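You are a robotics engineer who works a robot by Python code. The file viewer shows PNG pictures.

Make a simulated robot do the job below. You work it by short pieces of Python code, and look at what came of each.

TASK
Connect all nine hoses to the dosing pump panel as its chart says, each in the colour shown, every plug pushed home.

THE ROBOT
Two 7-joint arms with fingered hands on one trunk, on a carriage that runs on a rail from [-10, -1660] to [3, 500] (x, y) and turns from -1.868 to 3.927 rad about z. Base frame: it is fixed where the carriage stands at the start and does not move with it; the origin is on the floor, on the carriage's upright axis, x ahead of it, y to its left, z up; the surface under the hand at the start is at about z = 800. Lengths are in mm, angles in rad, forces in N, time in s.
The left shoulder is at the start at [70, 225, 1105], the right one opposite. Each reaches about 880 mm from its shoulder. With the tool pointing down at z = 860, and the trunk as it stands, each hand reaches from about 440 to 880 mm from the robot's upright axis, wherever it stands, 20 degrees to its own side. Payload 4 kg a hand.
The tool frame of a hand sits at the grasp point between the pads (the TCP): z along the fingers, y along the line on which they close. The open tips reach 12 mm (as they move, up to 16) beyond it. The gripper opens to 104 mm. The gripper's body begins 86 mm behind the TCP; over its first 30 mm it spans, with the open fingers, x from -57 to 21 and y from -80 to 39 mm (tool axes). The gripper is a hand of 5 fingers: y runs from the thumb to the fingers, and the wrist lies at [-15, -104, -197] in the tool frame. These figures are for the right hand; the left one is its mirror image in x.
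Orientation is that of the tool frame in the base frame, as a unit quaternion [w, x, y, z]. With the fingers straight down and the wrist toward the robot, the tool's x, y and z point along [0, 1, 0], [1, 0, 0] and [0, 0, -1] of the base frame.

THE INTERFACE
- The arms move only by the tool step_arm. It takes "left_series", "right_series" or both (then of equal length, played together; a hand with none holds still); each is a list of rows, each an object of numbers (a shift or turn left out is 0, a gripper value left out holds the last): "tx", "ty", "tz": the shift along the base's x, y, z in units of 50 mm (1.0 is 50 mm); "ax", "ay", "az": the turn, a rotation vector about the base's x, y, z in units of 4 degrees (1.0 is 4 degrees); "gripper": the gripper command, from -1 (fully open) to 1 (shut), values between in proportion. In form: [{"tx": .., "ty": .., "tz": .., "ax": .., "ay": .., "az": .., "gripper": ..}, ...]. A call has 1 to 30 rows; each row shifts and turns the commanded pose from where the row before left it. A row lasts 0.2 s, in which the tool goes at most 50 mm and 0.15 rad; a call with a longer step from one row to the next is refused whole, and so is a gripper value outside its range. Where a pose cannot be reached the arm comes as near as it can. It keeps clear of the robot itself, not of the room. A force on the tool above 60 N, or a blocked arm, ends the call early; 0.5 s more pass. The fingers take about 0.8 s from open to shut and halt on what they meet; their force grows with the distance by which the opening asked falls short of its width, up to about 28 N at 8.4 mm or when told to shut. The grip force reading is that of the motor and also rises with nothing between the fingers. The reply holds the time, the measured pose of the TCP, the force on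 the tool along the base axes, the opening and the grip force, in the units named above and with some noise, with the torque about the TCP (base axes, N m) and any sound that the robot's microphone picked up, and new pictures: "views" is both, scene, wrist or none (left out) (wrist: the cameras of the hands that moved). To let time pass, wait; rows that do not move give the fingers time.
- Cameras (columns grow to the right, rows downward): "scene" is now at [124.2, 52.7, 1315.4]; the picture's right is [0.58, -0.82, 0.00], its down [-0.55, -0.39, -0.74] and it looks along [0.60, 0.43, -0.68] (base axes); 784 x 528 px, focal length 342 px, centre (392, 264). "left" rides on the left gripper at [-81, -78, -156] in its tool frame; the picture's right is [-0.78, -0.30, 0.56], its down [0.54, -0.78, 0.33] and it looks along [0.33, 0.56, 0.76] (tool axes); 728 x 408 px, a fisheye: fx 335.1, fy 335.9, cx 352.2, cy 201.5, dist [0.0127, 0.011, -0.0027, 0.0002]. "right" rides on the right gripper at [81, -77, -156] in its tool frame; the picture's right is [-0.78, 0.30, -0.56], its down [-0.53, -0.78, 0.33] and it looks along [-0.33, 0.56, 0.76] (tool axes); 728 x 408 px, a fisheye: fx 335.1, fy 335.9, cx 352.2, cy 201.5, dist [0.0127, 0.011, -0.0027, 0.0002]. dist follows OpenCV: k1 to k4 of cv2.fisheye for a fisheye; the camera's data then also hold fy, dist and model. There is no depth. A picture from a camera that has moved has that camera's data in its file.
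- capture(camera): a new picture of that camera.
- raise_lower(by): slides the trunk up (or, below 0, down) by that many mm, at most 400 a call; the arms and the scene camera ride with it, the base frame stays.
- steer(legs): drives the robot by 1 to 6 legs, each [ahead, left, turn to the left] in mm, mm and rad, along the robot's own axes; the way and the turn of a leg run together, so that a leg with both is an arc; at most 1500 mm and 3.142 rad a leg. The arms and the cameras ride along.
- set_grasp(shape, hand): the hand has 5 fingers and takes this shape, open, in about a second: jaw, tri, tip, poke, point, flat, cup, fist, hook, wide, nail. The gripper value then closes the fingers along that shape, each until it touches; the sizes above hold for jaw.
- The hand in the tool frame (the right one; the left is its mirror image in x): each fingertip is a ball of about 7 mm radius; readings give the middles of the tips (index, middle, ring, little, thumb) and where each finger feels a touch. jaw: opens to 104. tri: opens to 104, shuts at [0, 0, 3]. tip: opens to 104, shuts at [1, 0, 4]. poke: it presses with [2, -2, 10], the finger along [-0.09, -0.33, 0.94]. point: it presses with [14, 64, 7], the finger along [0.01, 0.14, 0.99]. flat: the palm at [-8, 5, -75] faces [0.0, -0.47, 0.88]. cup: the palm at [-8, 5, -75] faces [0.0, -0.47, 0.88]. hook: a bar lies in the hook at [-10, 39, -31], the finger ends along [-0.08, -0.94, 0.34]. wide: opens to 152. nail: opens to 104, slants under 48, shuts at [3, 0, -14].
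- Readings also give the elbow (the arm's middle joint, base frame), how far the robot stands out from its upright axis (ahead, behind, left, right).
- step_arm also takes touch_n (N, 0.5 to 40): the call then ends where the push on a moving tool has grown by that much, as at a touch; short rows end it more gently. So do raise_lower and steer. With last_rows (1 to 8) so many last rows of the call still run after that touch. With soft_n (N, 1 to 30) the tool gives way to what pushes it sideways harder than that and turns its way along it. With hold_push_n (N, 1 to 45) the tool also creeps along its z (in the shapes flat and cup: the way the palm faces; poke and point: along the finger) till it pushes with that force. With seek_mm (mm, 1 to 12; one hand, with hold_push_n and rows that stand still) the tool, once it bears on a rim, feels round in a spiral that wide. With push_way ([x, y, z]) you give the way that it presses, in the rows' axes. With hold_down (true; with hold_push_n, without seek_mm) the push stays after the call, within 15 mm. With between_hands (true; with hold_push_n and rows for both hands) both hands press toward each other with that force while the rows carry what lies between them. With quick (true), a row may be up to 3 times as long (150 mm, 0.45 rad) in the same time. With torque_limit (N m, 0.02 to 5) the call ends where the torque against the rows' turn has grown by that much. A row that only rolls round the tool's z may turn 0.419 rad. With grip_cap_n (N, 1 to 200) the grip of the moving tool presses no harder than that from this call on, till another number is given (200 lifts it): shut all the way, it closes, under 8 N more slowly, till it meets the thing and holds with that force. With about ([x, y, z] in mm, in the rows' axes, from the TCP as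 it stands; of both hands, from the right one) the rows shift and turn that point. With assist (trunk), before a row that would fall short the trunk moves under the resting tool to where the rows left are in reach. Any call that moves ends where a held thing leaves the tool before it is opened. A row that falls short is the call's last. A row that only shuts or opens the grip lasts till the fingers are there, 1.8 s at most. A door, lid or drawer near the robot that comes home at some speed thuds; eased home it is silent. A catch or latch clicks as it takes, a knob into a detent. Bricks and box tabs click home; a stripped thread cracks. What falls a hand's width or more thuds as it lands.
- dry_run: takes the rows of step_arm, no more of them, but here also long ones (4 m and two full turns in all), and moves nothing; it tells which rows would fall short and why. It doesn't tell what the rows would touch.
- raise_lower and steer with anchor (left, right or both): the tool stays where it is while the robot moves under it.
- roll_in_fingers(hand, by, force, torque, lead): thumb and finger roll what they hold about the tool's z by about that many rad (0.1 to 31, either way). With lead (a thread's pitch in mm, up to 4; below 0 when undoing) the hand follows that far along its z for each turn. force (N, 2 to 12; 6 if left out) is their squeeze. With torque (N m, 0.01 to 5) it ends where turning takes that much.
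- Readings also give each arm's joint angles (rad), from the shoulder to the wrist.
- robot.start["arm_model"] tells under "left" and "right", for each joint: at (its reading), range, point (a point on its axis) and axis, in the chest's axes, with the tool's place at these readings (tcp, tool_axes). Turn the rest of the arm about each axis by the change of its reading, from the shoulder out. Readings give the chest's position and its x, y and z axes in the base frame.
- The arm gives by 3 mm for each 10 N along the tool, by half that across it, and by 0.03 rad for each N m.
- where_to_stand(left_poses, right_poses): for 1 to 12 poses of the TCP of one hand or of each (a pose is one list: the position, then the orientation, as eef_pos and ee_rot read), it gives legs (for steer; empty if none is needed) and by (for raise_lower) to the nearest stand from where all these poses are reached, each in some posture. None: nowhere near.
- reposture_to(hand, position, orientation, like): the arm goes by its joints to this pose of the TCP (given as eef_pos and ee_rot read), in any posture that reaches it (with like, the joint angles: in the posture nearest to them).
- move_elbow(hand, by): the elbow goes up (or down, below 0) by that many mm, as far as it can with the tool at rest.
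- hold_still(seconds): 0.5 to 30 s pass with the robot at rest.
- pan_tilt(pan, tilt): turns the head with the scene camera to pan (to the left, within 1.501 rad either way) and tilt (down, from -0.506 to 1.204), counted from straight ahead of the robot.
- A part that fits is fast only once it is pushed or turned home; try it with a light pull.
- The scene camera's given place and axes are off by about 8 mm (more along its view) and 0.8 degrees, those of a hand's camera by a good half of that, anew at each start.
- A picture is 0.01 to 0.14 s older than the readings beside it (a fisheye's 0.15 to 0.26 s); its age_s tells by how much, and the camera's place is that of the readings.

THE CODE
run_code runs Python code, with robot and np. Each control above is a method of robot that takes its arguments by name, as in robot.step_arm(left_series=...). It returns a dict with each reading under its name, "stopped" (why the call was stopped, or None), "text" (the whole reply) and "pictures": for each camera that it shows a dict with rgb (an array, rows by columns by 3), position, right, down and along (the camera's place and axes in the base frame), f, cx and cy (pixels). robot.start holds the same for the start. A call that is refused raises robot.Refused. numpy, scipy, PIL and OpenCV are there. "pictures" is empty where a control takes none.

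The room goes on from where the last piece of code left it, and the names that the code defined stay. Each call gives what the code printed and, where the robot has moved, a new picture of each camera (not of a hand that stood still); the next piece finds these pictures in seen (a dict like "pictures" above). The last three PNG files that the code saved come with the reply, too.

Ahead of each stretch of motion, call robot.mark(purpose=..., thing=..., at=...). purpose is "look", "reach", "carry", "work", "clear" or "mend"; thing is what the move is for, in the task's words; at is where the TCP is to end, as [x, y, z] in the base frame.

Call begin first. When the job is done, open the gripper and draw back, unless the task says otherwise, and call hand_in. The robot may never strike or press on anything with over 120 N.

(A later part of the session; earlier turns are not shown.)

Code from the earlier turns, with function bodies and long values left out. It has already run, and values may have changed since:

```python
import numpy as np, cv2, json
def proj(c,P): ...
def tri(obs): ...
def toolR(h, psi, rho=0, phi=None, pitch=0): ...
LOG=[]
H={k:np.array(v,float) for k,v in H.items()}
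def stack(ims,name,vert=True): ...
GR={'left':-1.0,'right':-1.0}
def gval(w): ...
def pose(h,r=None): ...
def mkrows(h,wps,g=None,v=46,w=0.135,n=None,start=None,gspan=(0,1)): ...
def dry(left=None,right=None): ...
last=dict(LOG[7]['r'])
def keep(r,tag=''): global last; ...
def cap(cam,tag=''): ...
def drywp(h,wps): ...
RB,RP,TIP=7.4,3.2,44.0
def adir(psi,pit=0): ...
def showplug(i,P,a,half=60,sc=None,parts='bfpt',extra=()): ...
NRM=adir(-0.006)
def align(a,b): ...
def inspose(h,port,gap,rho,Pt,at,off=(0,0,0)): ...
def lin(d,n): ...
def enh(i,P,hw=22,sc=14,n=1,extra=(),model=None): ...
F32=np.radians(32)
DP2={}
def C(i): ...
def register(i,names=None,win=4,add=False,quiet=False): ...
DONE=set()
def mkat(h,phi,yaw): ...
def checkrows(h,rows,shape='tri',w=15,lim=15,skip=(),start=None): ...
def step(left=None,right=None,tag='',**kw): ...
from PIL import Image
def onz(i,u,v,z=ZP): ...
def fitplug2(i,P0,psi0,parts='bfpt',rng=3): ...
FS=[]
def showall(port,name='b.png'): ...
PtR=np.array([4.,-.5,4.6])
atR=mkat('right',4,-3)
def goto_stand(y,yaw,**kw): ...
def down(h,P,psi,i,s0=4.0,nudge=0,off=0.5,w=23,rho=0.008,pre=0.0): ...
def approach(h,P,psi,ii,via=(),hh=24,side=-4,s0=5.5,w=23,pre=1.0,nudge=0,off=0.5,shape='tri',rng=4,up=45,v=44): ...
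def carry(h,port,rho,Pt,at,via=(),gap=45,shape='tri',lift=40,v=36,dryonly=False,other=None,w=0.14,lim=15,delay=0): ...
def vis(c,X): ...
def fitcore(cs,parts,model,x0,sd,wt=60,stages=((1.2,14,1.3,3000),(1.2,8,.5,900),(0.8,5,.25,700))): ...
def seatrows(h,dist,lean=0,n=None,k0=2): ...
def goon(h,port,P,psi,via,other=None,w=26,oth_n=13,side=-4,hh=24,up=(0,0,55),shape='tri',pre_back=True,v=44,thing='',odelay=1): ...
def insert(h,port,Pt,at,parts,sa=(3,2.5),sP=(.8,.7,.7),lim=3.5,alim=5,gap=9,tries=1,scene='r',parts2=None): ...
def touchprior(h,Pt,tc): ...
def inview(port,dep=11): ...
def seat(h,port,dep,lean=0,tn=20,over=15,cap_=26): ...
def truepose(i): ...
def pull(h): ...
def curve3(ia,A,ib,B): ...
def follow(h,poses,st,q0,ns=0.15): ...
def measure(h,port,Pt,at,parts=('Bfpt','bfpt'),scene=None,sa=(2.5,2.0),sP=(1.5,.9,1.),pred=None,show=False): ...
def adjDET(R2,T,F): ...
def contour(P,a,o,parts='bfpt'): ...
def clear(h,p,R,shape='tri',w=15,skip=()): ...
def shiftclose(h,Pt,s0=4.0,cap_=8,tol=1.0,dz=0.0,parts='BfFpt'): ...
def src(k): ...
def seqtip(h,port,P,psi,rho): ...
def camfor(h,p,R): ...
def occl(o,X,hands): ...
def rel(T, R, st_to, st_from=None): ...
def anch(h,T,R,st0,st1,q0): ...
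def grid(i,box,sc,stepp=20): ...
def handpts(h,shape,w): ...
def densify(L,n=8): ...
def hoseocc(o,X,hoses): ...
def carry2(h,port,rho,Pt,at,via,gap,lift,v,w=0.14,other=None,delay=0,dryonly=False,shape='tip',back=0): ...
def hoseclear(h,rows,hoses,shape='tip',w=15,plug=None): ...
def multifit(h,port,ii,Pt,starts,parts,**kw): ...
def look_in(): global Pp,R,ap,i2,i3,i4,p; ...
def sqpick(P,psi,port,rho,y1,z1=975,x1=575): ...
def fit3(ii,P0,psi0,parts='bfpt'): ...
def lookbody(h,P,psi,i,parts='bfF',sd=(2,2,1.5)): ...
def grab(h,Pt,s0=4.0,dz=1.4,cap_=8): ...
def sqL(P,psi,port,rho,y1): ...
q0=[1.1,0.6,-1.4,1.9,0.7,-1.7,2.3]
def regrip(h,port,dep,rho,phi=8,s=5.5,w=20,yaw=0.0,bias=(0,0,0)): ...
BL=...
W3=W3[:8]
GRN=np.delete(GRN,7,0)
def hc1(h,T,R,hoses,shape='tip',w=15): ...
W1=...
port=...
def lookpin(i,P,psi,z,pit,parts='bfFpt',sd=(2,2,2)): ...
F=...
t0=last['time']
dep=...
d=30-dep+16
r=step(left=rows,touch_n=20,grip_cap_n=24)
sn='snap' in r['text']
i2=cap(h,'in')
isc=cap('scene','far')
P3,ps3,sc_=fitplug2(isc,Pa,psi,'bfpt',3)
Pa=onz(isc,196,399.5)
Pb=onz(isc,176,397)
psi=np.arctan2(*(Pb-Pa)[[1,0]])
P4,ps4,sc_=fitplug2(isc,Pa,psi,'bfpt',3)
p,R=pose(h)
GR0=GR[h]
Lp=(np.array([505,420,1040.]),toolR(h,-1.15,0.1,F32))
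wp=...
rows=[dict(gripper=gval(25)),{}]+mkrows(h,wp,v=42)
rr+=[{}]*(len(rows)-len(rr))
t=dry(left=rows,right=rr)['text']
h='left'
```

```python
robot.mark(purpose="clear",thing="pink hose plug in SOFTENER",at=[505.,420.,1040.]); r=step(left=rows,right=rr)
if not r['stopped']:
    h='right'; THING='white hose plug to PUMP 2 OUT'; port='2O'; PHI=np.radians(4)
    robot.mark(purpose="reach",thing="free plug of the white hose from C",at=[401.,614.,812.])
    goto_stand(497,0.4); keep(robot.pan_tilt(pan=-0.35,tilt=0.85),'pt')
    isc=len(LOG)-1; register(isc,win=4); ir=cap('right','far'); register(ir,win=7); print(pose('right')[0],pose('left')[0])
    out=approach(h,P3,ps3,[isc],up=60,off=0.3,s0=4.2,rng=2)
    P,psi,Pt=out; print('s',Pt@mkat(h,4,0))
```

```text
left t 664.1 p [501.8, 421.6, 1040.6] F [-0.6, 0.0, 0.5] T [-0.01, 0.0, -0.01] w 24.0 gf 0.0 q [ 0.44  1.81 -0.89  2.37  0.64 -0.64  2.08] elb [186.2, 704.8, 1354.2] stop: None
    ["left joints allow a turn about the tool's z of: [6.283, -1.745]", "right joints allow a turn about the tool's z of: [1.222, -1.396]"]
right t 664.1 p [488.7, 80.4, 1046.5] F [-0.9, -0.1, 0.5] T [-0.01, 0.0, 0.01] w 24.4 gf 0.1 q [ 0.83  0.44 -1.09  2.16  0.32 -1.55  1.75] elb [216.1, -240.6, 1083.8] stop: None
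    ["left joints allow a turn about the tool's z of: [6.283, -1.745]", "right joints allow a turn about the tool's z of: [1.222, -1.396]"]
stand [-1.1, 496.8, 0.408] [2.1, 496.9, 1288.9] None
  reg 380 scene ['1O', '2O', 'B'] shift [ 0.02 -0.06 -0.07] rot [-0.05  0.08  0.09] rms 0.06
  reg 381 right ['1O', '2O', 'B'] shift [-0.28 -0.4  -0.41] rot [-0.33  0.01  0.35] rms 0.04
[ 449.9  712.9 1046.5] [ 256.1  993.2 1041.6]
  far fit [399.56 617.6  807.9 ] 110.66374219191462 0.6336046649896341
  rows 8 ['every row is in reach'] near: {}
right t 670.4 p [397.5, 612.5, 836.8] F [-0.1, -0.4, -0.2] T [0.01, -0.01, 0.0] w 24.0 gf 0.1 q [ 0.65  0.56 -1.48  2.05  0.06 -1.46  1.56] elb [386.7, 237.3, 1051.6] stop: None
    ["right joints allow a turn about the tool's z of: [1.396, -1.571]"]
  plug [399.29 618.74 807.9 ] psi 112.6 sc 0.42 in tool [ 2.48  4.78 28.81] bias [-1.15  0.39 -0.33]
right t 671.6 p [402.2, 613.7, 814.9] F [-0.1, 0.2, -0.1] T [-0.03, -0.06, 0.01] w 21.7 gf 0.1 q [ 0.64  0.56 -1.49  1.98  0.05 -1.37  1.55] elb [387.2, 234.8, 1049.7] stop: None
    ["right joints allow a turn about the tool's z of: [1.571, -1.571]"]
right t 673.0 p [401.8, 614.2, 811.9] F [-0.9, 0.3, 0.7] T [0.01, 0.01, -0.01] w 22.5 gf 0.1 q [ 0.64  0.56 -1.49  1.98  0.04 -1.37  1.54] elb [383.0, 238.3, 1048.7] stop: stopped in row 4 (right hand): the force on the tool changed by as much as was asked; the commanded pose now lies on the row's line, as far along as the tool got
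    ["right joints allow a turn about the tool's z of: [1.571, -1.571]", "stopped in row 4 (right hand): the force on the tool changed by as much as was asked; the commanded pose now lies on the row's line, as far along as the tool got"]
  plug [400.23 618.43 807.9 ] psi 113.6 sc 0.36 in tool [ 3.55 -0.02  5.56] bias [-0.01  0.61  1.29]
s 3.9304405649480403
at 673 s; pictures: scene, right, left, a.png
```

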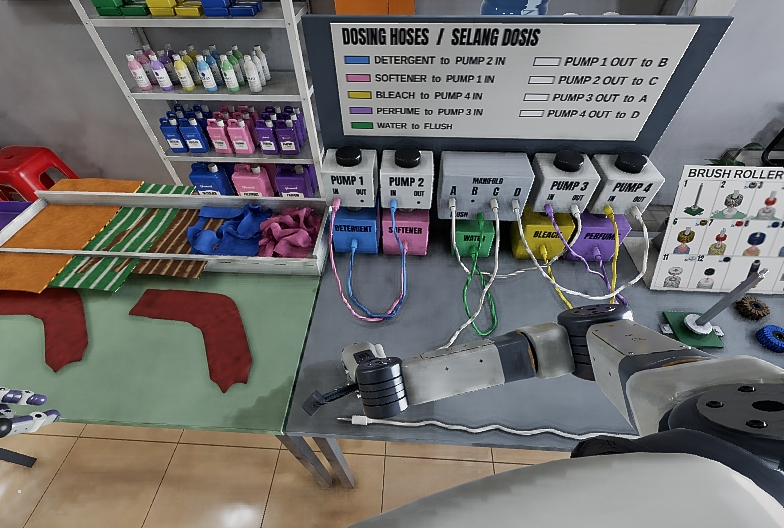

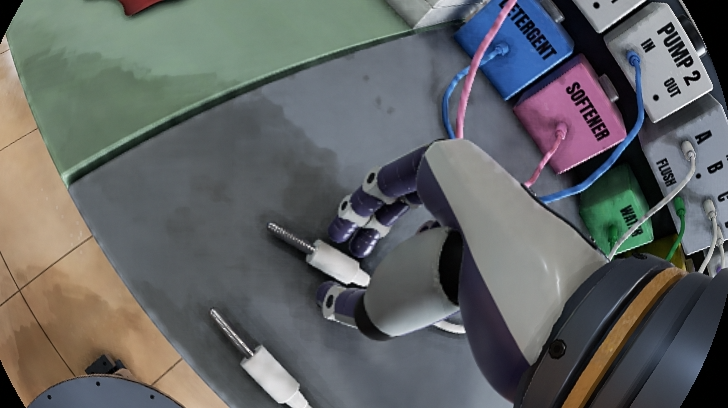

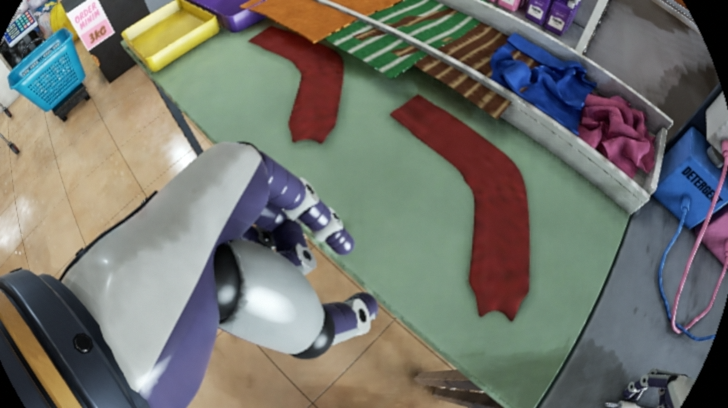

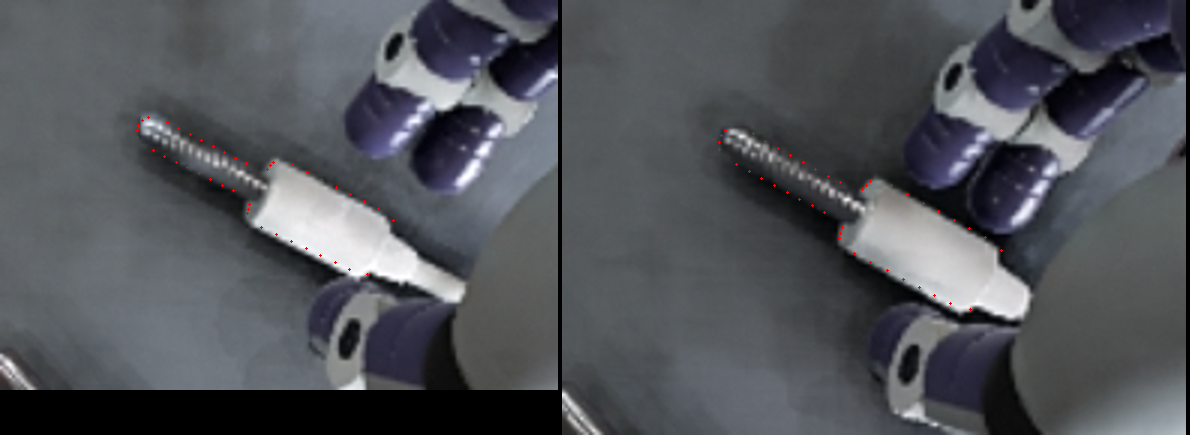

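```python
for rho in (0.5,0.65,0.8):
    Th,Rh=inspose(h,port,-32,rho,PtR,mkat(h,9,-2)); print(rho,{k:v for k,v in clear(h,Th,Rh,'tri',20).items() if v[0]<25},hc1(h,Th,Rh,[W1,BL],'tri'))
rho=0.68; via=[(np.array([435,590,885.]),toolR(h,1.5,0.2,pitch=0.17),45),(np.array([500,520,975.]),toolR(h,0.7,0.5,pitch=0.22),55),(np.array([605,492,993.]),toolR(h,0.1,0.66,pitch=0.1),40)]
T,Ri=inspose(h,port,10,rho,PtR,atR); X=[H[port]-NRM*d for d in (0,10,20,30,40,53,66)]
for Ts in ((500,790,1050),(500,790,1090),(480,760,1070),(520,810,1080)):
    Ts=np.array(Ts,float); Rs=toolR('left',-1.08,0,phi=F32); c_=camfor('left',Ts,Rs); print(Ts,proj(c_,H[port]).round(),occl(c_['position'],X,[(h,T,Ri,'tri',15)]),hoseocc(c_['position'],X,[BL,np.array([H['2I'],H['2I']-NRM*42])]))
sideL=(np.array([500,790,1060.]),toolR('left',-1.08,0,phi=F32))
carry(h,port,rho,PtR,mkat(h,2,-2),via=via,lift=25,gap=45,dryonly=True,v=40,other=[sideL],delay=6)
p,R=pose(h); T,Ri=inspose(h,port,45,rho,PtR,atR); rows=mkrows(h,[(p+[0,0,25],R,21)]+via+[(T,Ri),(T+NRM*75,Ri)],v=42); print(hoseclear(h,rows,[W1,BL,GRN],'tri',plug=(PtR,atR)))
Te,_=inspose(h,port,-15,rho,PtR,mkat(h,-3,-3)); Th,Rh=inspose(h,port,-45,rho,PtR,mkat(h,9,-3)); drywp(h,[(v_[0],v_[1]) for v_ in via]+[(T,Ri),(Te,_),(Th,Rh)])
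```

```text
0.5 {'panel': (1.0, 0), 'A': (10.0, 2)} [19, 39]
0.65 {'panel': (1.0, 0), 'A': (8.0, 3)} [14, 40]
0.8 {'panel': (1.0, 0), 'A': (-0.0, 3)} [7, 42]
[ 500.  790. 1050.] [613. 117.] [24, 17, 11, 4, -3, -2, 7] [28, 28, 27, 27, 27, 26, 26]
[ 500.  790. 1090.] [600. 138.] [24, 19, 12, 5, -3, -2, 7] [32, 31, 31, 31, 30, 30, 29]
[ 480.  760. 1070.] [585. 114.] [20, 16, 9, 2, -4, -1, 7] [32, 32, 32, 31, 31, 30, 30]
[ 520.  810. 1080.] [619. 146.] [27, 21, 13, 6, -2, -3, 7] [29, 29, 29, 28, 28, 28, 27]
  at home: {'panel': (1.0, 2), 'A': (6.0, 3)}
['every row is in reach']
  rows 18 ['every row is in reach'] near: {}
['every row is in reach']
[[275 265 251 235 219 204 190 178 168 156 140 122 104  86  68  45  22  13  10  13]
 [ 88  87  82  78  74  71  69  65  66  69  67  59  47  37  33  35  27  31  35  40]
 [209 201 189 179 168 159 151 144 136 129 123 117 109 102  95  89  89  92  93  94]]
['every row is in reach']
at 673 s; pictures: scene
```

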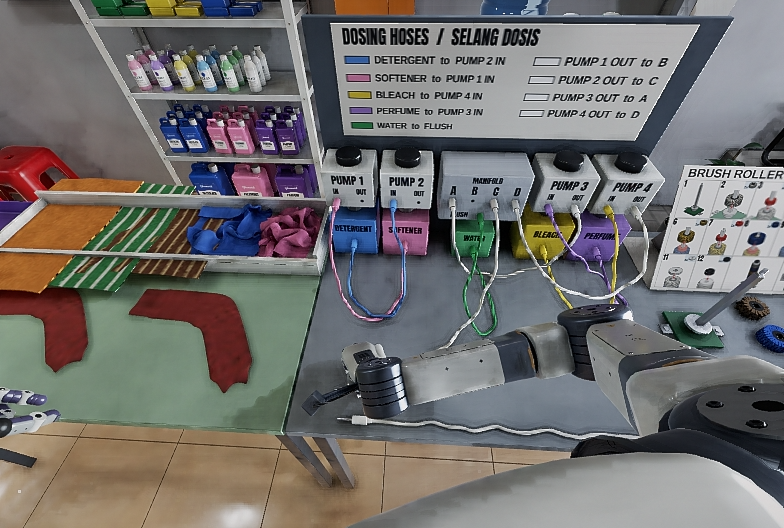

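```python
def leanfor(h,target=8.5):
    p,R=pose(h); sg=1 if h=='right' else -1; n_=R.T@NRM; ph=np.degrees(np.arctan2(n_[2],sg*n_[0])); print('  phi now %.1f'%ph); return float(np.clip(target-ph,3,12))
rho=0.58; via[2]=(via[2][0],toolR(h,0.1,0.57,pitch=0.1),40)
carry(h,port,rho,PtR,mkat(h,2,-2),via=via,lift=25,gap=45,dryonly=True,v=42,w=0.145,other=[sideL],delay=6)
tc,Pt=grab(h,Pt,4.1,1.4); print(tc)
dep=None; FS.clear()
try:
    assert tc and tc[0] and tc[1] and tc[4] and abs(Pt[0])<5.2
    Pt=touchprior(h,Pt,tc)+[0,0,0.7]; at=mkat(h,1.5,-2)
    r=carry(h,port,rho,Pt,at,via=via,lift=25,gap=45,v=42,w=0.145,other=[sideL],delay=6)
    if not r['stopped']:
        dep,F=insert(h,port,Pt,at,('BfFpt','bfpt'),parts2=('bfpt','bfpt'),scene=None,sa=(3.5,3))
        if dep and dep>9.5:
            sn=seat(h,port,dep,lean=leanfor(h),cap_=24)
            if sn: pf=pull(h)
finally: showall(port)
```

```text
at home: {'panel': (1.0, 2), 'A': (11.0, 2)}
['every row is in reach']
  rows 18 ['every row is in reach'] near: {}
['every row is in reach']
right t 674.4 p [401.9, 614.1, 811.6] F [0.4, -0.2, 3.5] T [0.0, -0.02, -0.04] w 9.2 gf 8.6 q [ 0.64  0.56 -1.49  1.98  0.04 -1.37  1.54] elb [383.0, 238.3, 1048.7] stop: None
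    ['right_touch: [[8.7, 6.8, 4.8], [-10.2, 9.2, 6.8], -, -, [-0.2, -7.5, 2.8]]', "right joints allow a turn about the tool's z of: [1.571, -1.571]"]
  fit [ 3.8  -0.87  4.92  4.09 -0.59  0.    0.   -0.01] sc [0.43]
[[8.7, 6.8, 4.8], [-10.2, 9.2, 6.8], None, None, [-0.2, -7.5, 2.8]]
left t 678.7 p [500.4, 791.5, 1059.0] F [0.5, 0.4, -0.6] T [-0.01, 0.02, 0.01] w 24.0 gf 0.0 q [ 0.87  0.7  -0.92  1.97  0.75 -1.17  1.32] elb [92.3, 1008.7, 1124.9] stop: None
    ['right_touch: [[8.2, 6.8, 4.8], [-8.1, 7.8, 4.6], -, -, [-0.3, -6.7, 4.1]]', "left joints allow a turn about the tool's z of: [3.665, -2.094]", "right joints allow a turn about the tool's z of: [0.698, -2.094]"]
right t 678.7 p [679.8, 492.5, 990.1] F [0.2, 0.7, -0.6] T [-0.03, -0.02, -0.01] w 8.9 gf 7.7 q [ 0.95  0.61 -0.75  1.38  0.93 -1.9   2.49] elb [449.6, 245.4, 1132.2] stop: None
    ['right_touch: [[8.2, 6.8, 4.8], [-8.1, 7.8, 4.6], -, -, [-0.3, -6.7, 4.1]]', "left joints allow a turn about the tool's z of: [3.665, -2.094]", "right joints allow a turn about the tool's z of: [0.698, -2.094]"]
  no holes in 385
  fit [ 4.48 -0.8   5.08  2.96 -1.89  0.25 -1.04  1.02] sc [0.48 0.4 ]
  t 678.7 tip-hole [-43.87   1.49  -1.37] axis err deg [ 0.51 -0.88]
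right t 679.9 p [714.4, 492.6, 990.5] F [-0.2, 0.0, 0.4] T [-0.02, -0.01, -0.03] w 9.1 gf 8.0 q [ 1.02  0.57 -0.76  1.22  0.89 -1.85  2.4 ] elb [458.7, 261.2, 1146.4] stop: None
    ['right_touch: [[8.1, 6.6, 4.4], [-9.5, 8.1, 5.0], -, -, [0.2, -7.1, 3.8]]', "right joints allow a turn about the tool's z of: [1.222, -2.094]"]
  no holes in 387
  pred-cam [-0.48 -0.68 -0.67] read-cam [-0.11 -0.15 -0.13]
  fit [ 3.96 -0.96  4.82  3.38 -2.36 -0.95 -0.91 -0.47] sc [0.46 0.39]
  t 679.9 tip-hole [-10.01   0.43   0.3 ] axis err deg [ 0.72 -0.24]
right t 682.6 p [737.2, 492.4, 991.6] F [-1.2, 0.4, -0.5] T [0.0, -0.02, -0.07] w 9.1 gf 8.4 q [ 1.07  0.53 -0.77  1.09  0.87 -1.81  2.34] elb [465.2, 278.2, 1157.0] stop: stopped in row 10 (right hand): the force on the tool changed by as much as was asked; the commanded pose now lies on the row's line, as far along as the tool got
    ['right_touch: [[8.4, 8.0, 5.2], [-8.8, 7.0, 4.4], -, -, [0.6, -8.0, 3.4]]', "right joints allow a turn about the tool's z of: [0.873, -1.92]", "stopped in row 10 (right hand): the force on the tool changed by as much as was asked; the commanded pose now lies on the row's line, as far along as the tool got"]
  depth 12.8
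  phi now 3.1
right t 684.5 p [759.2, 491.3, 990.8] F [-18.1, -1.4, 0.5] T [0.02, 0.18, -0.01] w 6.7 gf 23.9 q [ 1.09  0.5  -0.78  1.02  0.81 -1.74  2.36] elb [470.7, 289.1, 1158.4] stop: None
    ['right_touch: [[7.7, 6.4, 4.9], [-8.6, 6.8, 4.4], -, -, [-5.4, -7.4, 3.7]]', "right joints allow a turn about the tool's z of: [0.698, -2.094]", 'heard: snap']
  SNAP
right t 685.7 p [756.7, 491.8, 991.2] F [6.4, -0.1, 2.0] T [0.02, -0.04, 0.02] w 6.6 gf 23.7 q [ 1.06  0.53 -0.77  1.09  0.81 -1.75  2.4 ] elb [464.8, 278.2, 1155.0] stop: None
    ['left_mean force: [-0.07, 0.21, -0.23]', 'right_mean force: [5.3, 0.05, 1.77]', 'right_touch: [[6.9, 6.8, 4.6], [-8.4, 7.6, 3.5], -, -, [-2.8, -6.6, 4.7]]', "right joints allow a turn about the tool's z of: [0.873, -2.094]"]
  pull force 5.3
at 686 s; pictures: scene, right, left, b.png
```

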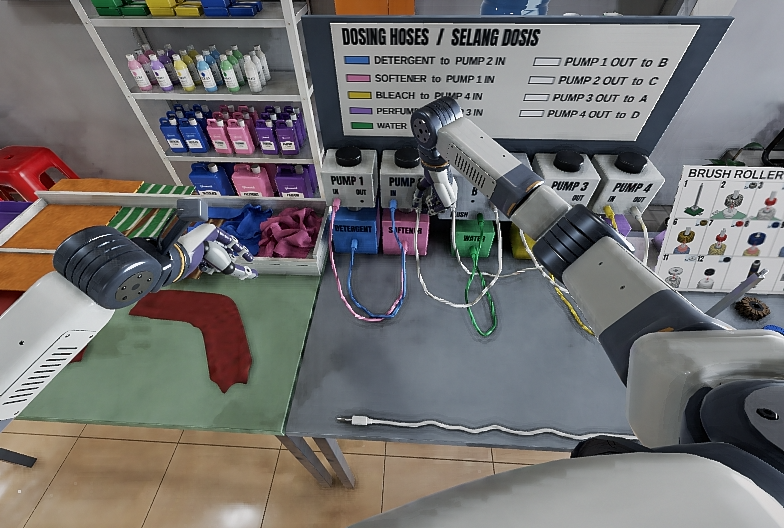

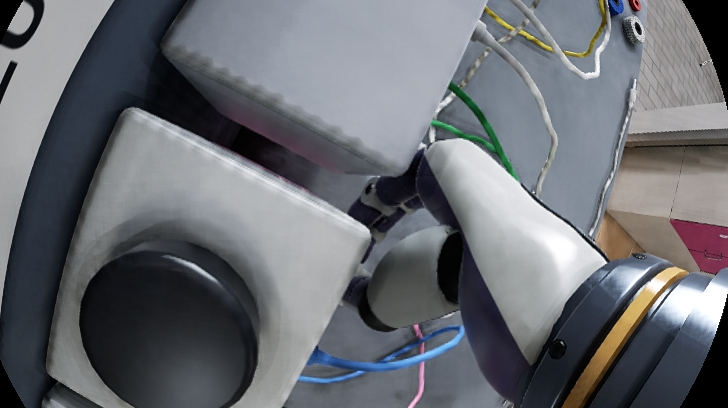

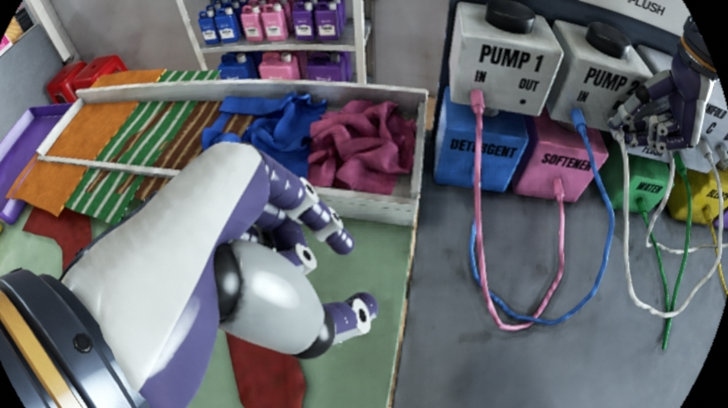

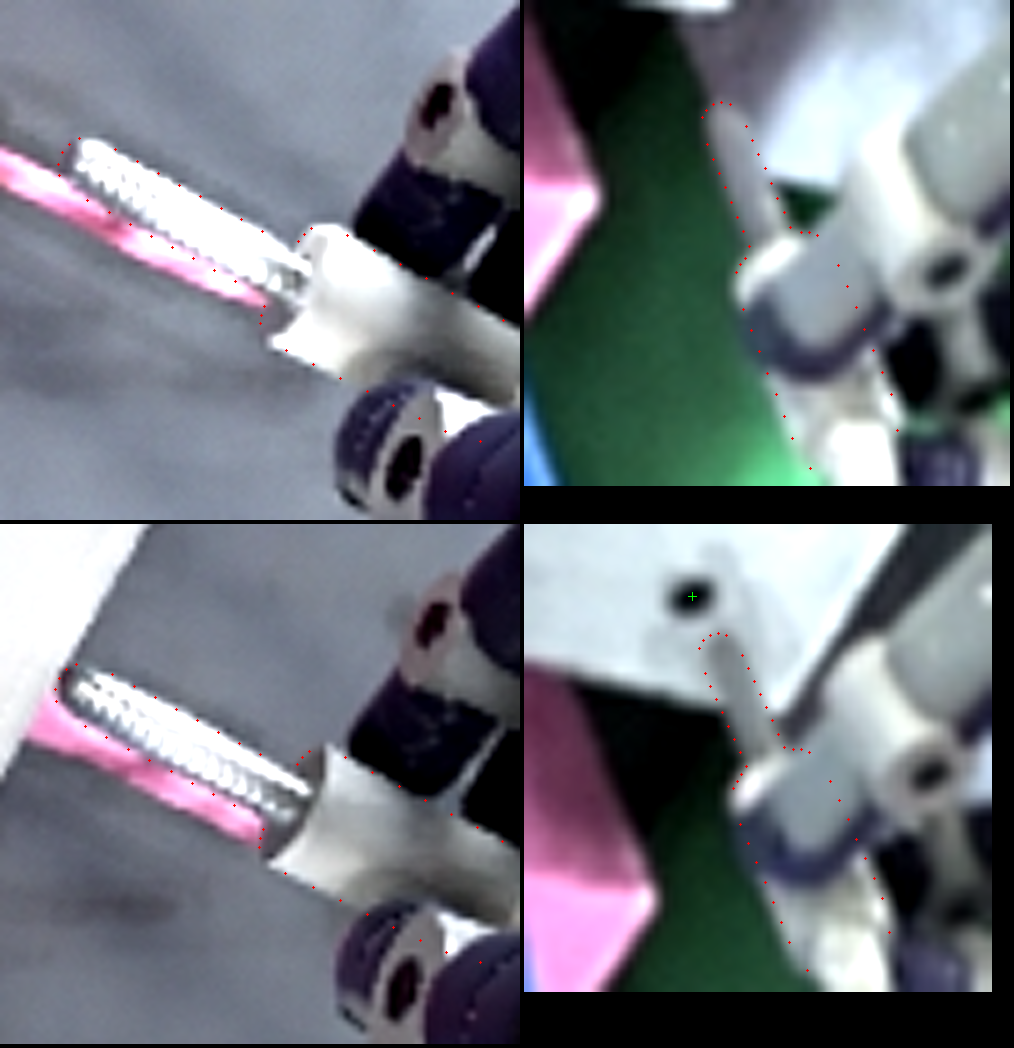

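```python
DONE.add('2O'); isc=cap('scene','far'); register(isc,win=3)
P,psi,sc_=fitplug2(isc,P4,ps4,'bfpt',2); print(P,np.degrees(psi),sc_)
sideL=(np.array([500,925,1065.]),toolR('left',-1.08,0,phi=F32))
r=goon(h,'2O',P,psi,[(np.array([480,540,1010.]),toolR(h,0.85,0.3,np.radians(20)),70)],other=[sideL],w=23,oth_n=6,odelay=0,up=(12,-8,55),thing='left plug of the last white hose')
if r is not None and not r['stopped']:
    THING='white hose plug to PUMP 1 OUT'; port='1O'
    ip=cap(h,'pre'); register(ip,win=6,quiet=True); P,psi=lookbody(h,P,psi,ip,'bfF',(2,2,1.5))
    i0=down(h,P,psi,ip,s0=4.2,pre=1.0,off=0.3,w=23); register(i0,win=6,quiet=True); P,psi=lookbody(h,P,psi,i0,'BfF',(1.5,1.5,1.5)); p,R=truepose(i0); Pt=R.T@(P-p); print('s',Pt@mkat(h,4,0))
    Image.fromarray(showplug(i0,P,adir(psi))).save('a.png')
```

```text
reg 389 scene ['1O', 'B'] shift [-0.08 -0.13 -0.09] rot [-0.15  0.13  0.18] rms 0.04
[329.5  599.57 807.9 ] 85.65683146758583 0.5679334316360725
20
  rows 20 ['n/a'] near: {'panel': (-1.0, 0, 0), 'A': (2.0, 2, 2)}
every row is in reach
left t 690.9 p [499.6, 923.9, 1066.1] F [-0.3, 0.5, 0.4] T [0.0, 0.0, 0.04] w 24.0 gf 0.2 q [ 0.88  0.89 -0.81  1.76  1.07 -1.    0.96] elb [43.3, 1038.9, 1156.8] stop: None
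    ["left joints allow a turn about the tool's z of: [2.443, -2.793]", "right joints allow a turn about the tool's z of: [0.524, -5.061]"]
right t 690.9 p [321.1, 597.0, 835.7] F [0.5, 0.3, 1.0] T [-0.02, 0.01, -0.04] w 24.0 gf 0.0 q [ 0.83  0.33 -1.85  2.08  0.19 -1.93  2.3 ] elb [412.7, 323.7, 1065.3] stop: None
    ["left joints allow a turn about the tool's z of: [2.443, -2.793]", "right joints allow a turn about the tool's z of: [0.524, -5.061]"]
  body [328.65 600.8   88.14] [0.54] in tool [ 2.61  7.32 29.01]
right t 692.2 p [330.5, 595.6, 813.4] F [-0.3, -0.5, -0.4] T [-0.01, 0.0, 0.02] w 24.0 gf 0.1 q [ 0.83  0.37 -1.87  2.03  0.16 -1.81  2.26] elb [411.5, 315.1, 1064.7] stop: None
    ["right joints allow a turn about the tool's z of: [0.698, -6.283]"]
right t 693.5 p [331.4, 596.6, 813.0] F [0.8, 0.1, 2.6] T [0.0, -0.03, -0.07] w 23.2 gf 0.1 q [ 0.83  0.37 -1.87  2.03  0.16 -1.81  2.26] elb [412.9, 312.8, 1063.6] stop: stopped in row 4 (right hand): the force on the tool changed by as much as was asked; the commanded pose now lies on the row's line, as far along as the tool got
    ['right_touch: [-, [-13.0, 15.9, 11.8], -, -, -]', "right joints allow a turn about the tool's z of: [0.698, -6.283]", "stopped in row 4 (right hand): the force on the tool changed by as much as was asked; the commanded pose now lies on the row's line, as far along as the tool got"]
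  body [328.89 600.36  88.2 ] [0.5] in tool [ 2.59 -1.51  5.97]
s 2.996157693537906
at 693 s; pictures: scene, right, left, a.png
```

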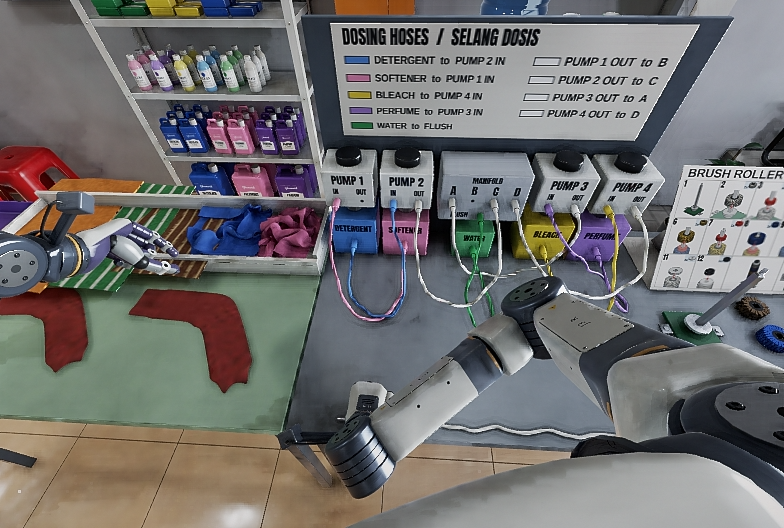

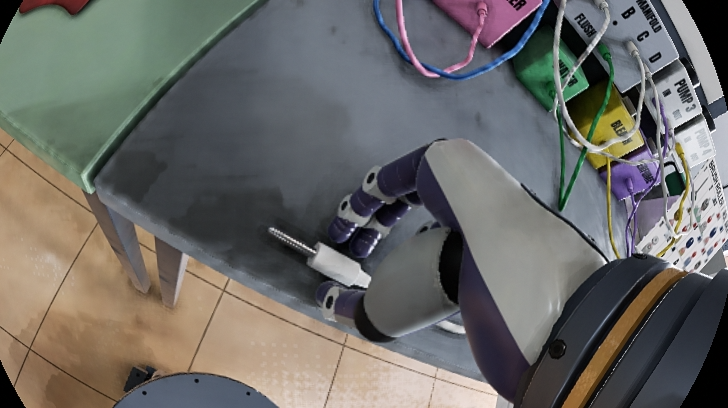

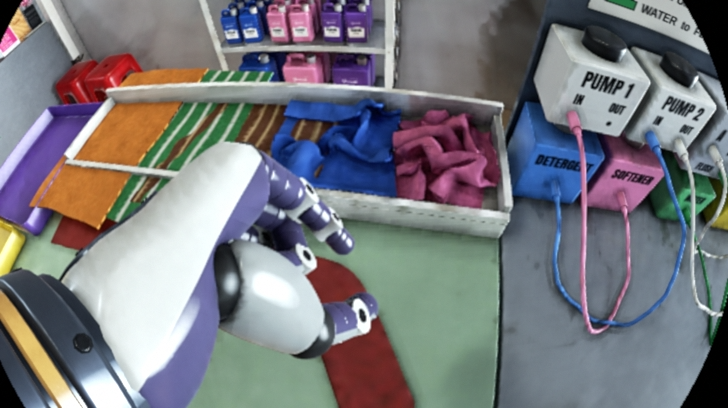

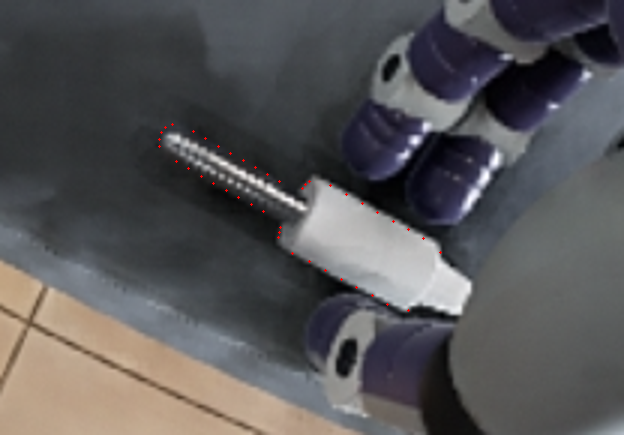

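```python
PK=np.array([(728,690,986),(680,690,975),(620,680,940),(570,660,890),(530,630,840),(520,590,812),(570,545,815),(650,528,835),(728,525,850)],float)
for rho in (0.5,0.6,0.7):
    Th,Rh=inspose(h,port,-32,rho,PtR,mkat(h,9,-2)); print(rho,{k:v for k,v in clear(h,Th,Rh,'tri',20).items() if v[0]<25},hc1(h,Th,Rh,[PK,BL],'tri'))
rho=0.58; via=[(np.array([375,618,880.]),toolR(h,1.38,0.2,pitch=0.2),45),(np.array([490,640,975.]),toolR(h,0.75,0.48,pitch=0.25),55),(np.array([608,630,993.]),toolR(h,0.14,0.58,pitch=0.12),40)]
T,Ri=inspose(h,port,10,rho,PtR,atR); X=[H[port]-NRM*d for d in (0,10,20,30,40,53,66)]
c_=camfor('left',*pose('left')); print(proj(c_,H[port]).round(),occl(c_['position'],X,[(h,T,Ri,'tri',15)]),hoseocc(c_['position'],X,[PK,np.array([H['1I'],H['1I']-NRM*42])]))
carry(h,port,rho,PtR,mkat(h,2,-2),via=via,lift=25,gap=45,dryonly=True,v=42,w=0.145)
p,R=pose(h); T,Ri=inspose(h,port,45,rho,PtR,atR); rows=mkrows(h,[(p+[0,0,25],R,21)]+via+[(T,Ri),(T+NRM*75,Ri)],v=42); print(hoseclear(h,rows,[PK,BL],'tri',plug=(PtR,atR)))
Te,Re=inspose(h,port,-17,rho,PtR,mkat(h,-3,-3)); Th,Rh=inspose(h,port,-46,rho,PtR,mkat(h,8,-3)); drywp(h,[(v_[0],v_[1]) for v_ in via]+[(T,Ri),(Te,Re),(Th,Rh)])
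```

```text
0.5 {'panel': (1.0, 0), '2I': (9.0, 2)} [45, 20]
0.6 {'panel': (1.0, 0), '2I': (6.0, 2)} [46, 19]
0.7 {'panel': (1.0, 0), '2I': (5.0, 2)} [46, 13]
[608. 123.] [21, 16, 11, 4, -3, -2, 7] [37, 37, 38, 39, 41, 42, 44]
  at home: {'panel': (1.0, 2), '2I': (9.0, 2)}
['every row is in reach']
  rows 15 ['every row is in reach'] near: {}
['every row is in reach']
[[144 138 125 113 106 102  98  91  82  69  55  49  47  47  41  38  39  45]
 [156 148 135 123 116 110 105  99  91  83  71  60  48  34  24  17  17  19]]
['every row is in reach']
at 693 s; pictures: scene
```

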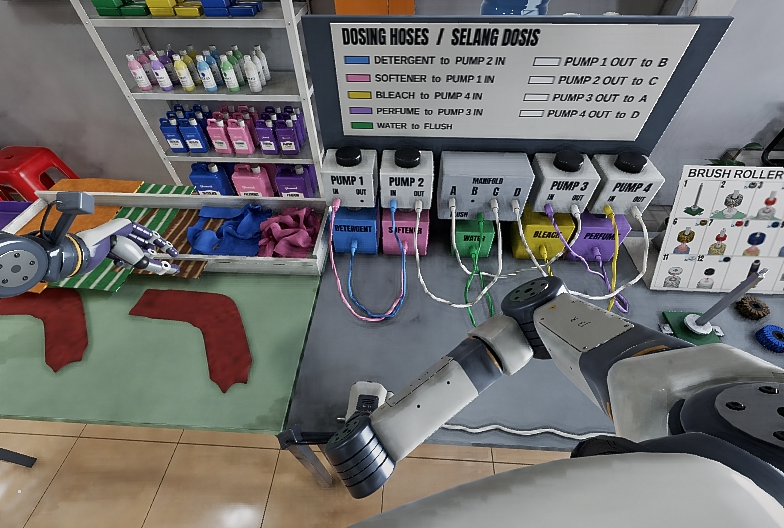

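```python
rho=0.55
tc,Pt=grab(h,Pt,3.8,1.3); print(tc)
dep=None; FS.clear()
try:
    assert tc and tc[0] and tc[1] and tc[4] and abs(Pt[0])<5.2
    Pt=touchprior(h,Pt,tc)+[0,0,0.7]; at=mkat(h,1.5,-2)
    r=carry(h,port,rho,Pt,at,via=via,lift=25,gap=45,v=40,w=0.145)
    if not r['stopped']:
        dep,F=insert(h,port,Pt,at,('BfFpt','bfpt'),parts2=('bfpt','bfpt'),scene=None,sa=(3.5,3))
        if dep and dep>9.5:
            sn=seat(h,port,dep,lean=leanfor(h),cap_=24)
            if sn: pf=pull(h)
finally: showall(port)
```

```text
right t 695.0 p [329.9, 596.3, 813.1] F [1.1, 0.0, 3.2] T [-0.02, -0.04, 0.02] w 12.1 gf 8.2 q [ 0.82  0.37 -1.87  2.03  0.15 -1.81  2.26] elb [412.0, 314.5, 1063.7] stop: None
    ['right_touch: [[8.4, 6.8, 5.6], [-9.7, 8.8, 6.3], -, -, [0.1, -8.7, 2.9]]', "right joints allow a turn about the tool's z of: [0.698, -6.283]"]
  fit [ 3.67 -1.72  5.    4.3  -1.38  0.    0.02 -0.01] sc [0.51]
[[8.4, 6.8, 5.6], [-9.7, 8.8, 6.3], None, None, [0.1, -8.7, 2.9]]
right t 698.5 p [678.2, 624.1, 988.0] F [0.0, 0.2, -0.5] T [0.01, -0.05, 0.03] w 9.5 gf 8.0 q [ 1.16  0.31 -0.97  1.05  0.95 -1.81  2.58] elb [473.0, 358.0, 1164.1] stop: None
    ['right_touch: [[9.1, 4.9, 5.9], [-8.3, 7.0, 4.3], -, -, [0.5, -9.3, 4.4]]', "right joints allow a turn about the tool's z of: [0.873, -4.363]"]
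  no holes in 393
  fit [ 3.53 -1.69  5.43  1.09 -5.9   1.01 -0.11  0.39] sc [0.37 0.37]
  t 698.5 tip-hole [-45.8    1.6    0.44] axis err deg [3.13 2.22]
right t 700.2 p [715.6, 627.7, 988.9] F [-0.3, 0.9, 0.0] T [-0.02, -0.02, 0.01] w 8.4 gf 5.7 q [ 1.25  0.21 -0.97  0.74  0.94 -1.76  2.47] elb [475.1, 395.2, 1191.2] stop: None
    ['right_touch: [[8.0, 5.2, 5.2], [-8.4, 5.7, 4.2], -, -, [1.4, -8.8, 4.5]]', "right joints allow a turn about the tool's z of: [0.349, -2.269]"]
  no holes in 395
  pred-cam [ 2.6  -0.98  1.4 ] read-cam [2.24 0.38 0.44]
  fit [ 3.59 -2.42  5.43  1.15 -5.95  3.89  1.11  1.8 ] sc [0.27 0.32]
  fit [ 3.93 -2.61  5.32  2.22 -3.39  3.8   1.08  1.74] sc [0.34 0.32]
  t 700.2 tip-hole [-7.58  3.07  0.95] axis err deg [0.4  0.22]
right t 702.5 p [725.4, 624.7, 986.3] F [0.3, 0.4, -0.2] T [-0.01, -0.02, -0.02] w 6.9 gf 8.2 q [ 1.28  0.18 -0.97  0.63  0.93 -1.73  2.42] elb [473.9, 405.8, 1202.7] stop: stopped in row 7 (right hand): the force on the tool changed by as much as was asked; the commanded pose now lies on the row's line, as far along as the tool got
    ["right joints allow a turn about the tool's z of: [0.175, -2.269]", "stopped in row 7 (right hand): the force on the tool changed by as much as was asked; the commanded pose now lies on the row's line, as far along as the tool got"]
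  depth 2.2
right t 703.5 p [716.8, 624.1, 988.2] F [-0.3, -0.4, -0.3] T [-0.02, -0.03, 0.01] w 0.1 gf 8.0 q [ 1.25  0.21 -0.96  0.72  0.93 -1.76  2.46] elb [474.7, 393.1, 1193.0] stop: None
    ["right joints allow a turn about the tool's z of: [0.349, -2.269]"]
  no holes in 397
  fit [ 2.94 -2.32  5.51  0.72 -6.74 -1.03 -0.52 -0.06] sc [0.18 0.17]
  fit [  3.03  -2.2    5.37  -1.52 -15.03  -0.02   0.16   0.56] sc [0.21 0.19]
  t 703.5 tip-hole [-9.86 -2.11 -2.  ] axis err deg [0.24 0.73]
at 703 s; pictures: scene, right, b.png
```

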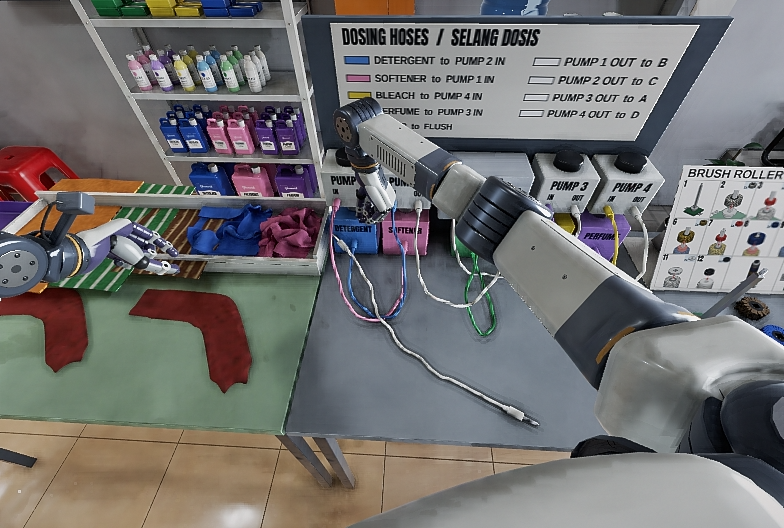

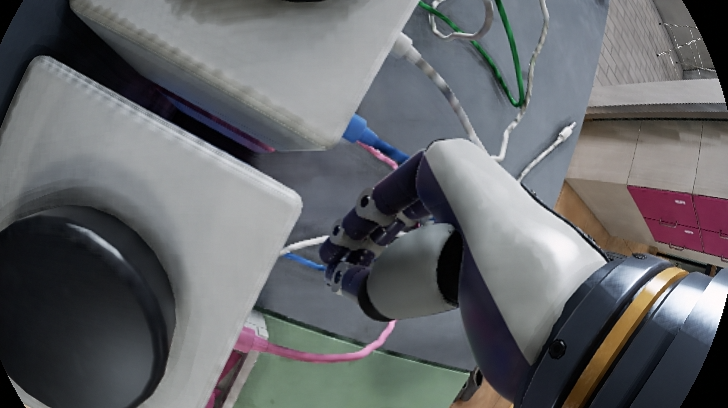

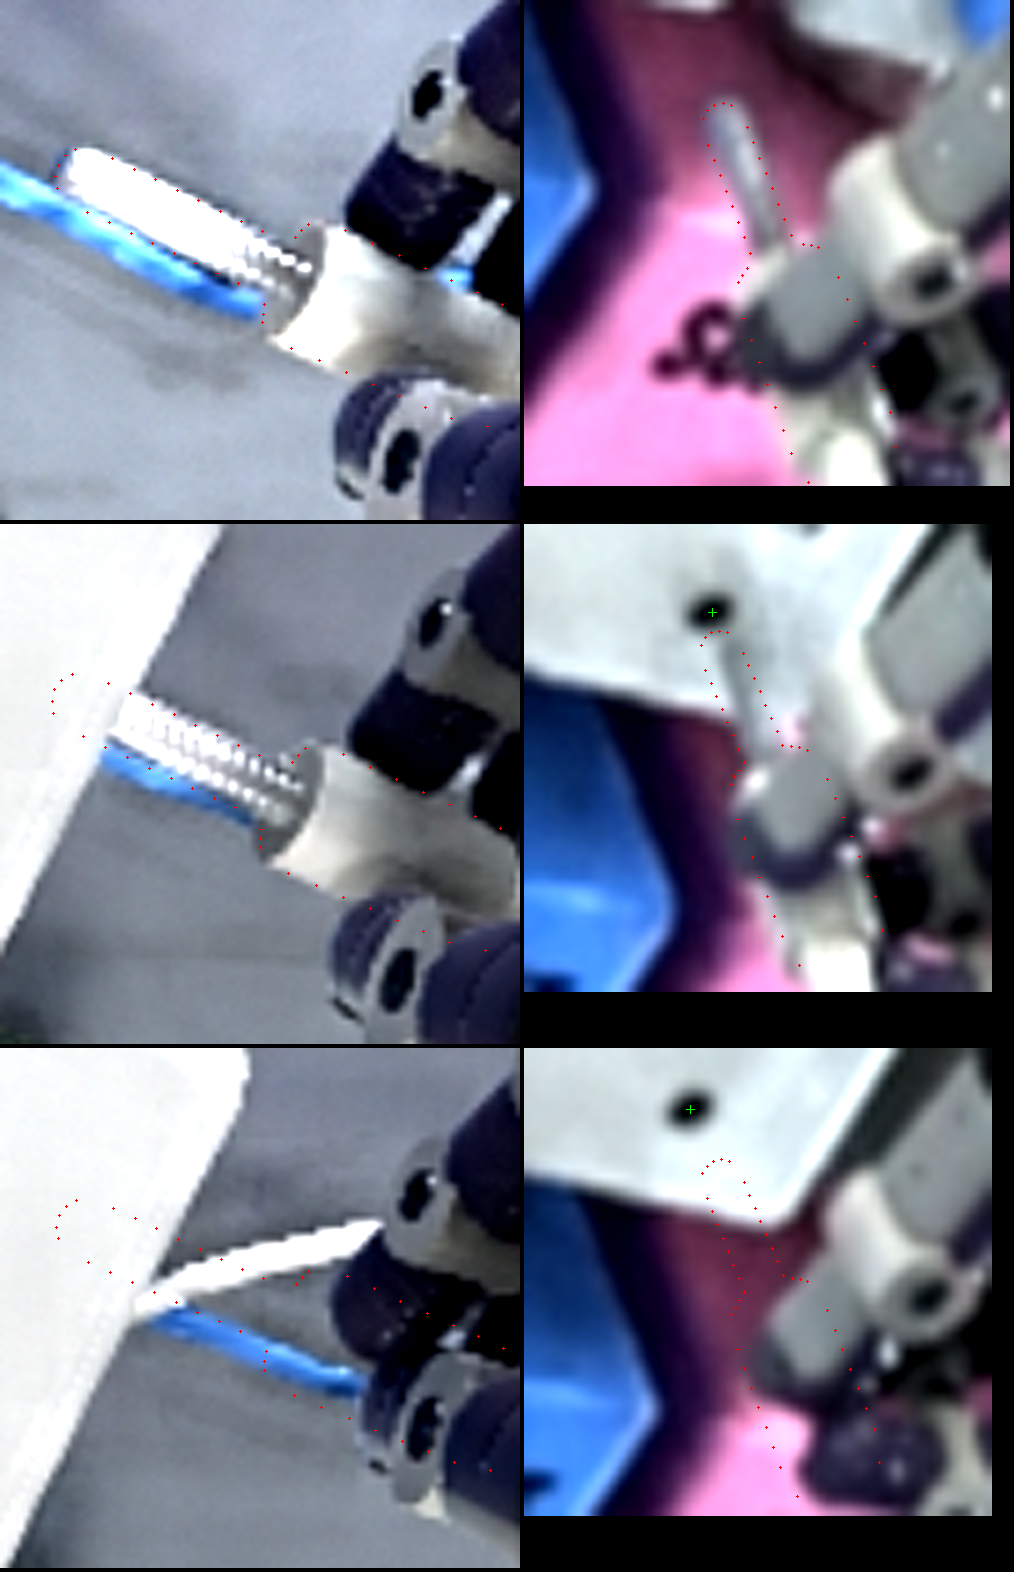

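```python
isc=cap('scene','drop'); register(isc,win=3); il=cap('left','drop'); register(il,win=4); ir=cap('right','drop')
stack([grid(isc,(310,180,450,370),5),grid(il,(520,100,728,380),4)],'a.png',False); print(last['text'][-600:])
```

```text
no holes in 399
  reg 400 left ['1O'] shift [-0.38 -0.8   0.34] rot [-0.02  0.7   0.23] rms 0.06
taken
at 703 s; pictures: a.png
```

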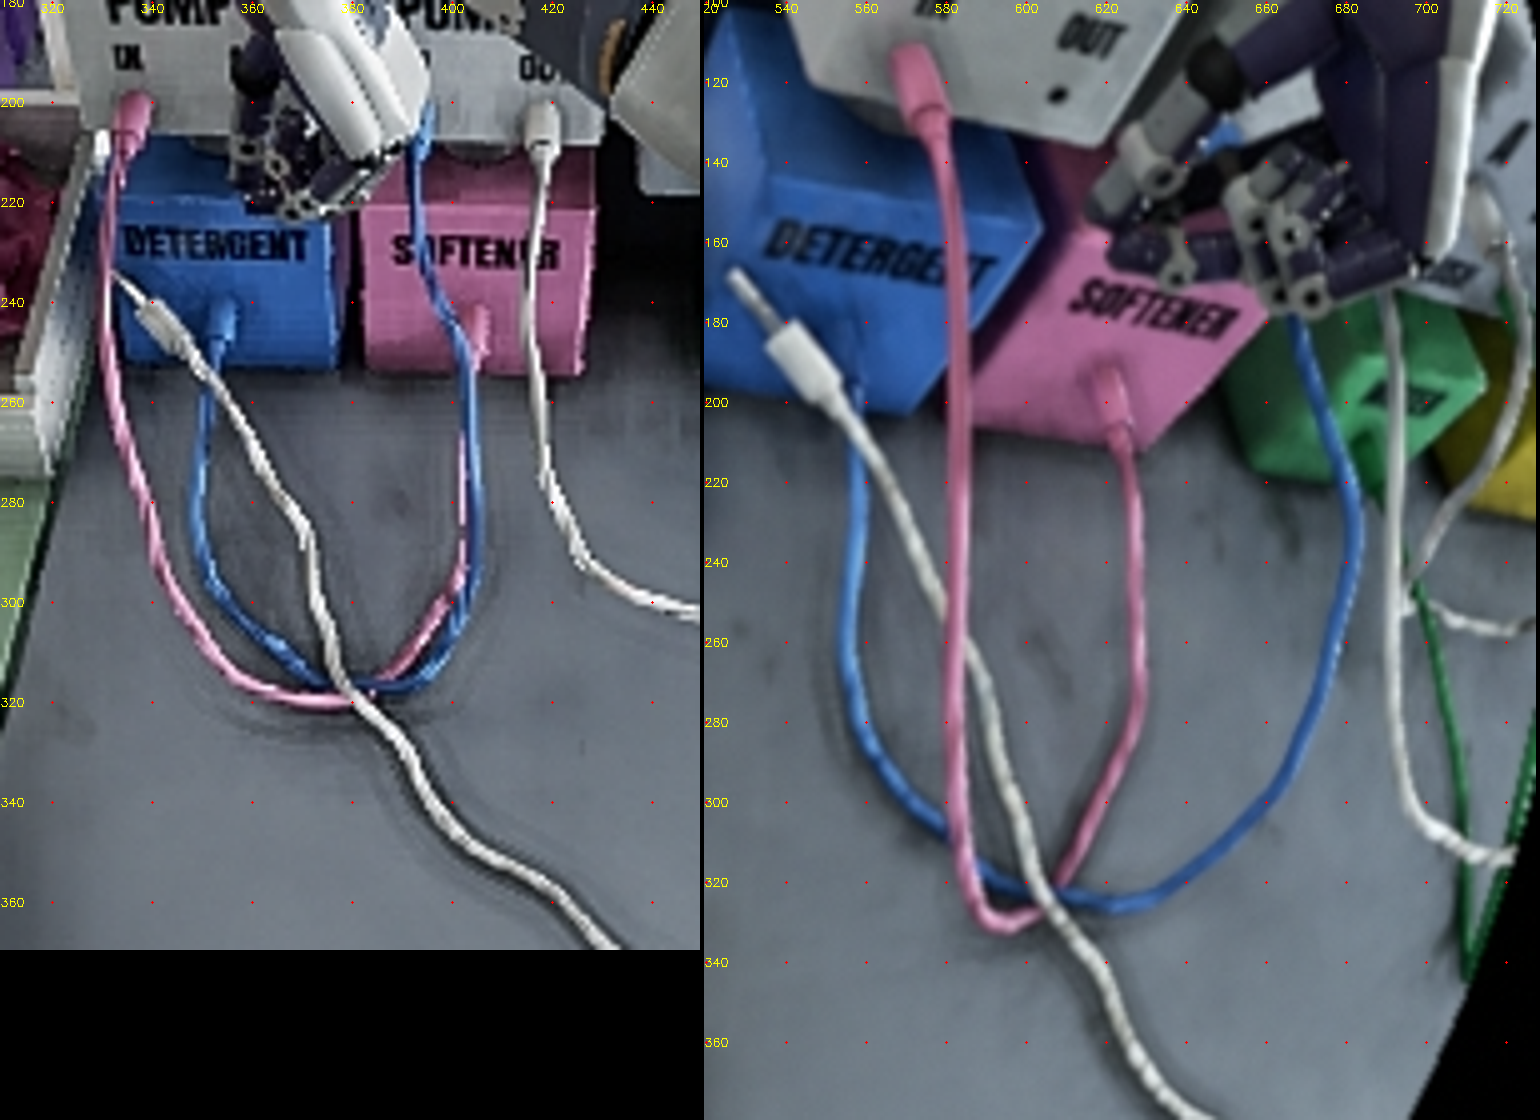

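```python
DP2[isc]=DP2[389]
Pa,rs=tri([(C(isc),342.3,244.6),(C(il),544.5,190.5)]); Pb,rs2=tri([(C(isc),331,233),(C(il),527,167)]); print(Pa,Pb,rs,rs2)
d=Pb-Pa; x,s=fitcore([C(isc),C(il)],['bfp','bfpt'],lambda x,j:(np.array(x[:3]),adir(np.radians(x[3]),np.radians(x[4]))),np.r_[Pa,np.degrees(np.arctan2(d[1],d[0])),np.degrees(np.arcsin(d[2]/np.linalg.norm(d)))],np.array([3,3,3,5,5.]),wt=100); print(x,s)
Pq=x[:3]; aq=adir(*np.radians(x[3:]))
W4=curve3(il,[(553,201),(565,220),(578,248),(589,272),(596,298),(604,322),(618,340),(628,364),(645,378)],isc,[(347,250),(353,258),(361,270),(370,285),(373,300),(378,316),(388,327),(396,341),(405,350),(420,357),(432,368)]); print(W4.round())
PK=curve3(il,[(577,130),(582,160),(583,210),(582,260),(582,300),(587,326),(595,332),(606,326),(617,302),(627,275),(628,240),(624,210)],isc,[(334,210),(331,225),(331,250),(336,272),(341,292),(350,309),(360,317),(375,320),(385,317),(395,305),(402,292),(402,268),(404,255)]); print(PK.round())
Pa=onz(isc,515,413); Pb=onz(isc,539,425); ps=np.arctan2(*(Pb-Pa)[[1,0]]); P4r,ps4r,sc_=fitplug2(isc,Pa,ps,'bfpt',3); print(P4r,np.degrees(ps4r),sc_)
stack([enh(isc,Pq,26,10,model=(Pq,aq)),enh(il,Pq,32,8,model=(Pq,aq))],'a.png',False)
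```

```text
[741.94 686.62 864.65] [767.95 718.35 880.82] [array([-0. ,  0.2]), array([ 0.1, -0.3])] [array([-0.,  0.]), array([ 0., -0.])]
[742.9  686.36 863.97  48.57  17.97] [0.68 0.56]
[[727. 673. 860.]
 [703. 652. 851.]
 [668. 625. 833.]
 [634. 605. 825.]
 [596. 594. 820.]
 [561. 582. 816.]
 [534. 560. 819.]
 [499. 536. 810.]
 [474. 523. 831.]]
[[ 741.  691.  989.]
 [ 700.  691.  979.]
 [ 649.  688.  951.]
 [ 607.  674.  911.]
 [ 570.  658.  876.]
 [ 547.  629.  840.]
 [ 540.  615.  839.]
 [ 556.  575.  812.]
 [ 596.  544.  808.]
 [ 635.  527.  823.]
 [ 685.  529.  845.]
 [ 615.  675. 1005.]]
[356.96 297.96 807.9 ] -117.3926968000979 0.6077753314706975
at 703 s; pictures: a.png
```

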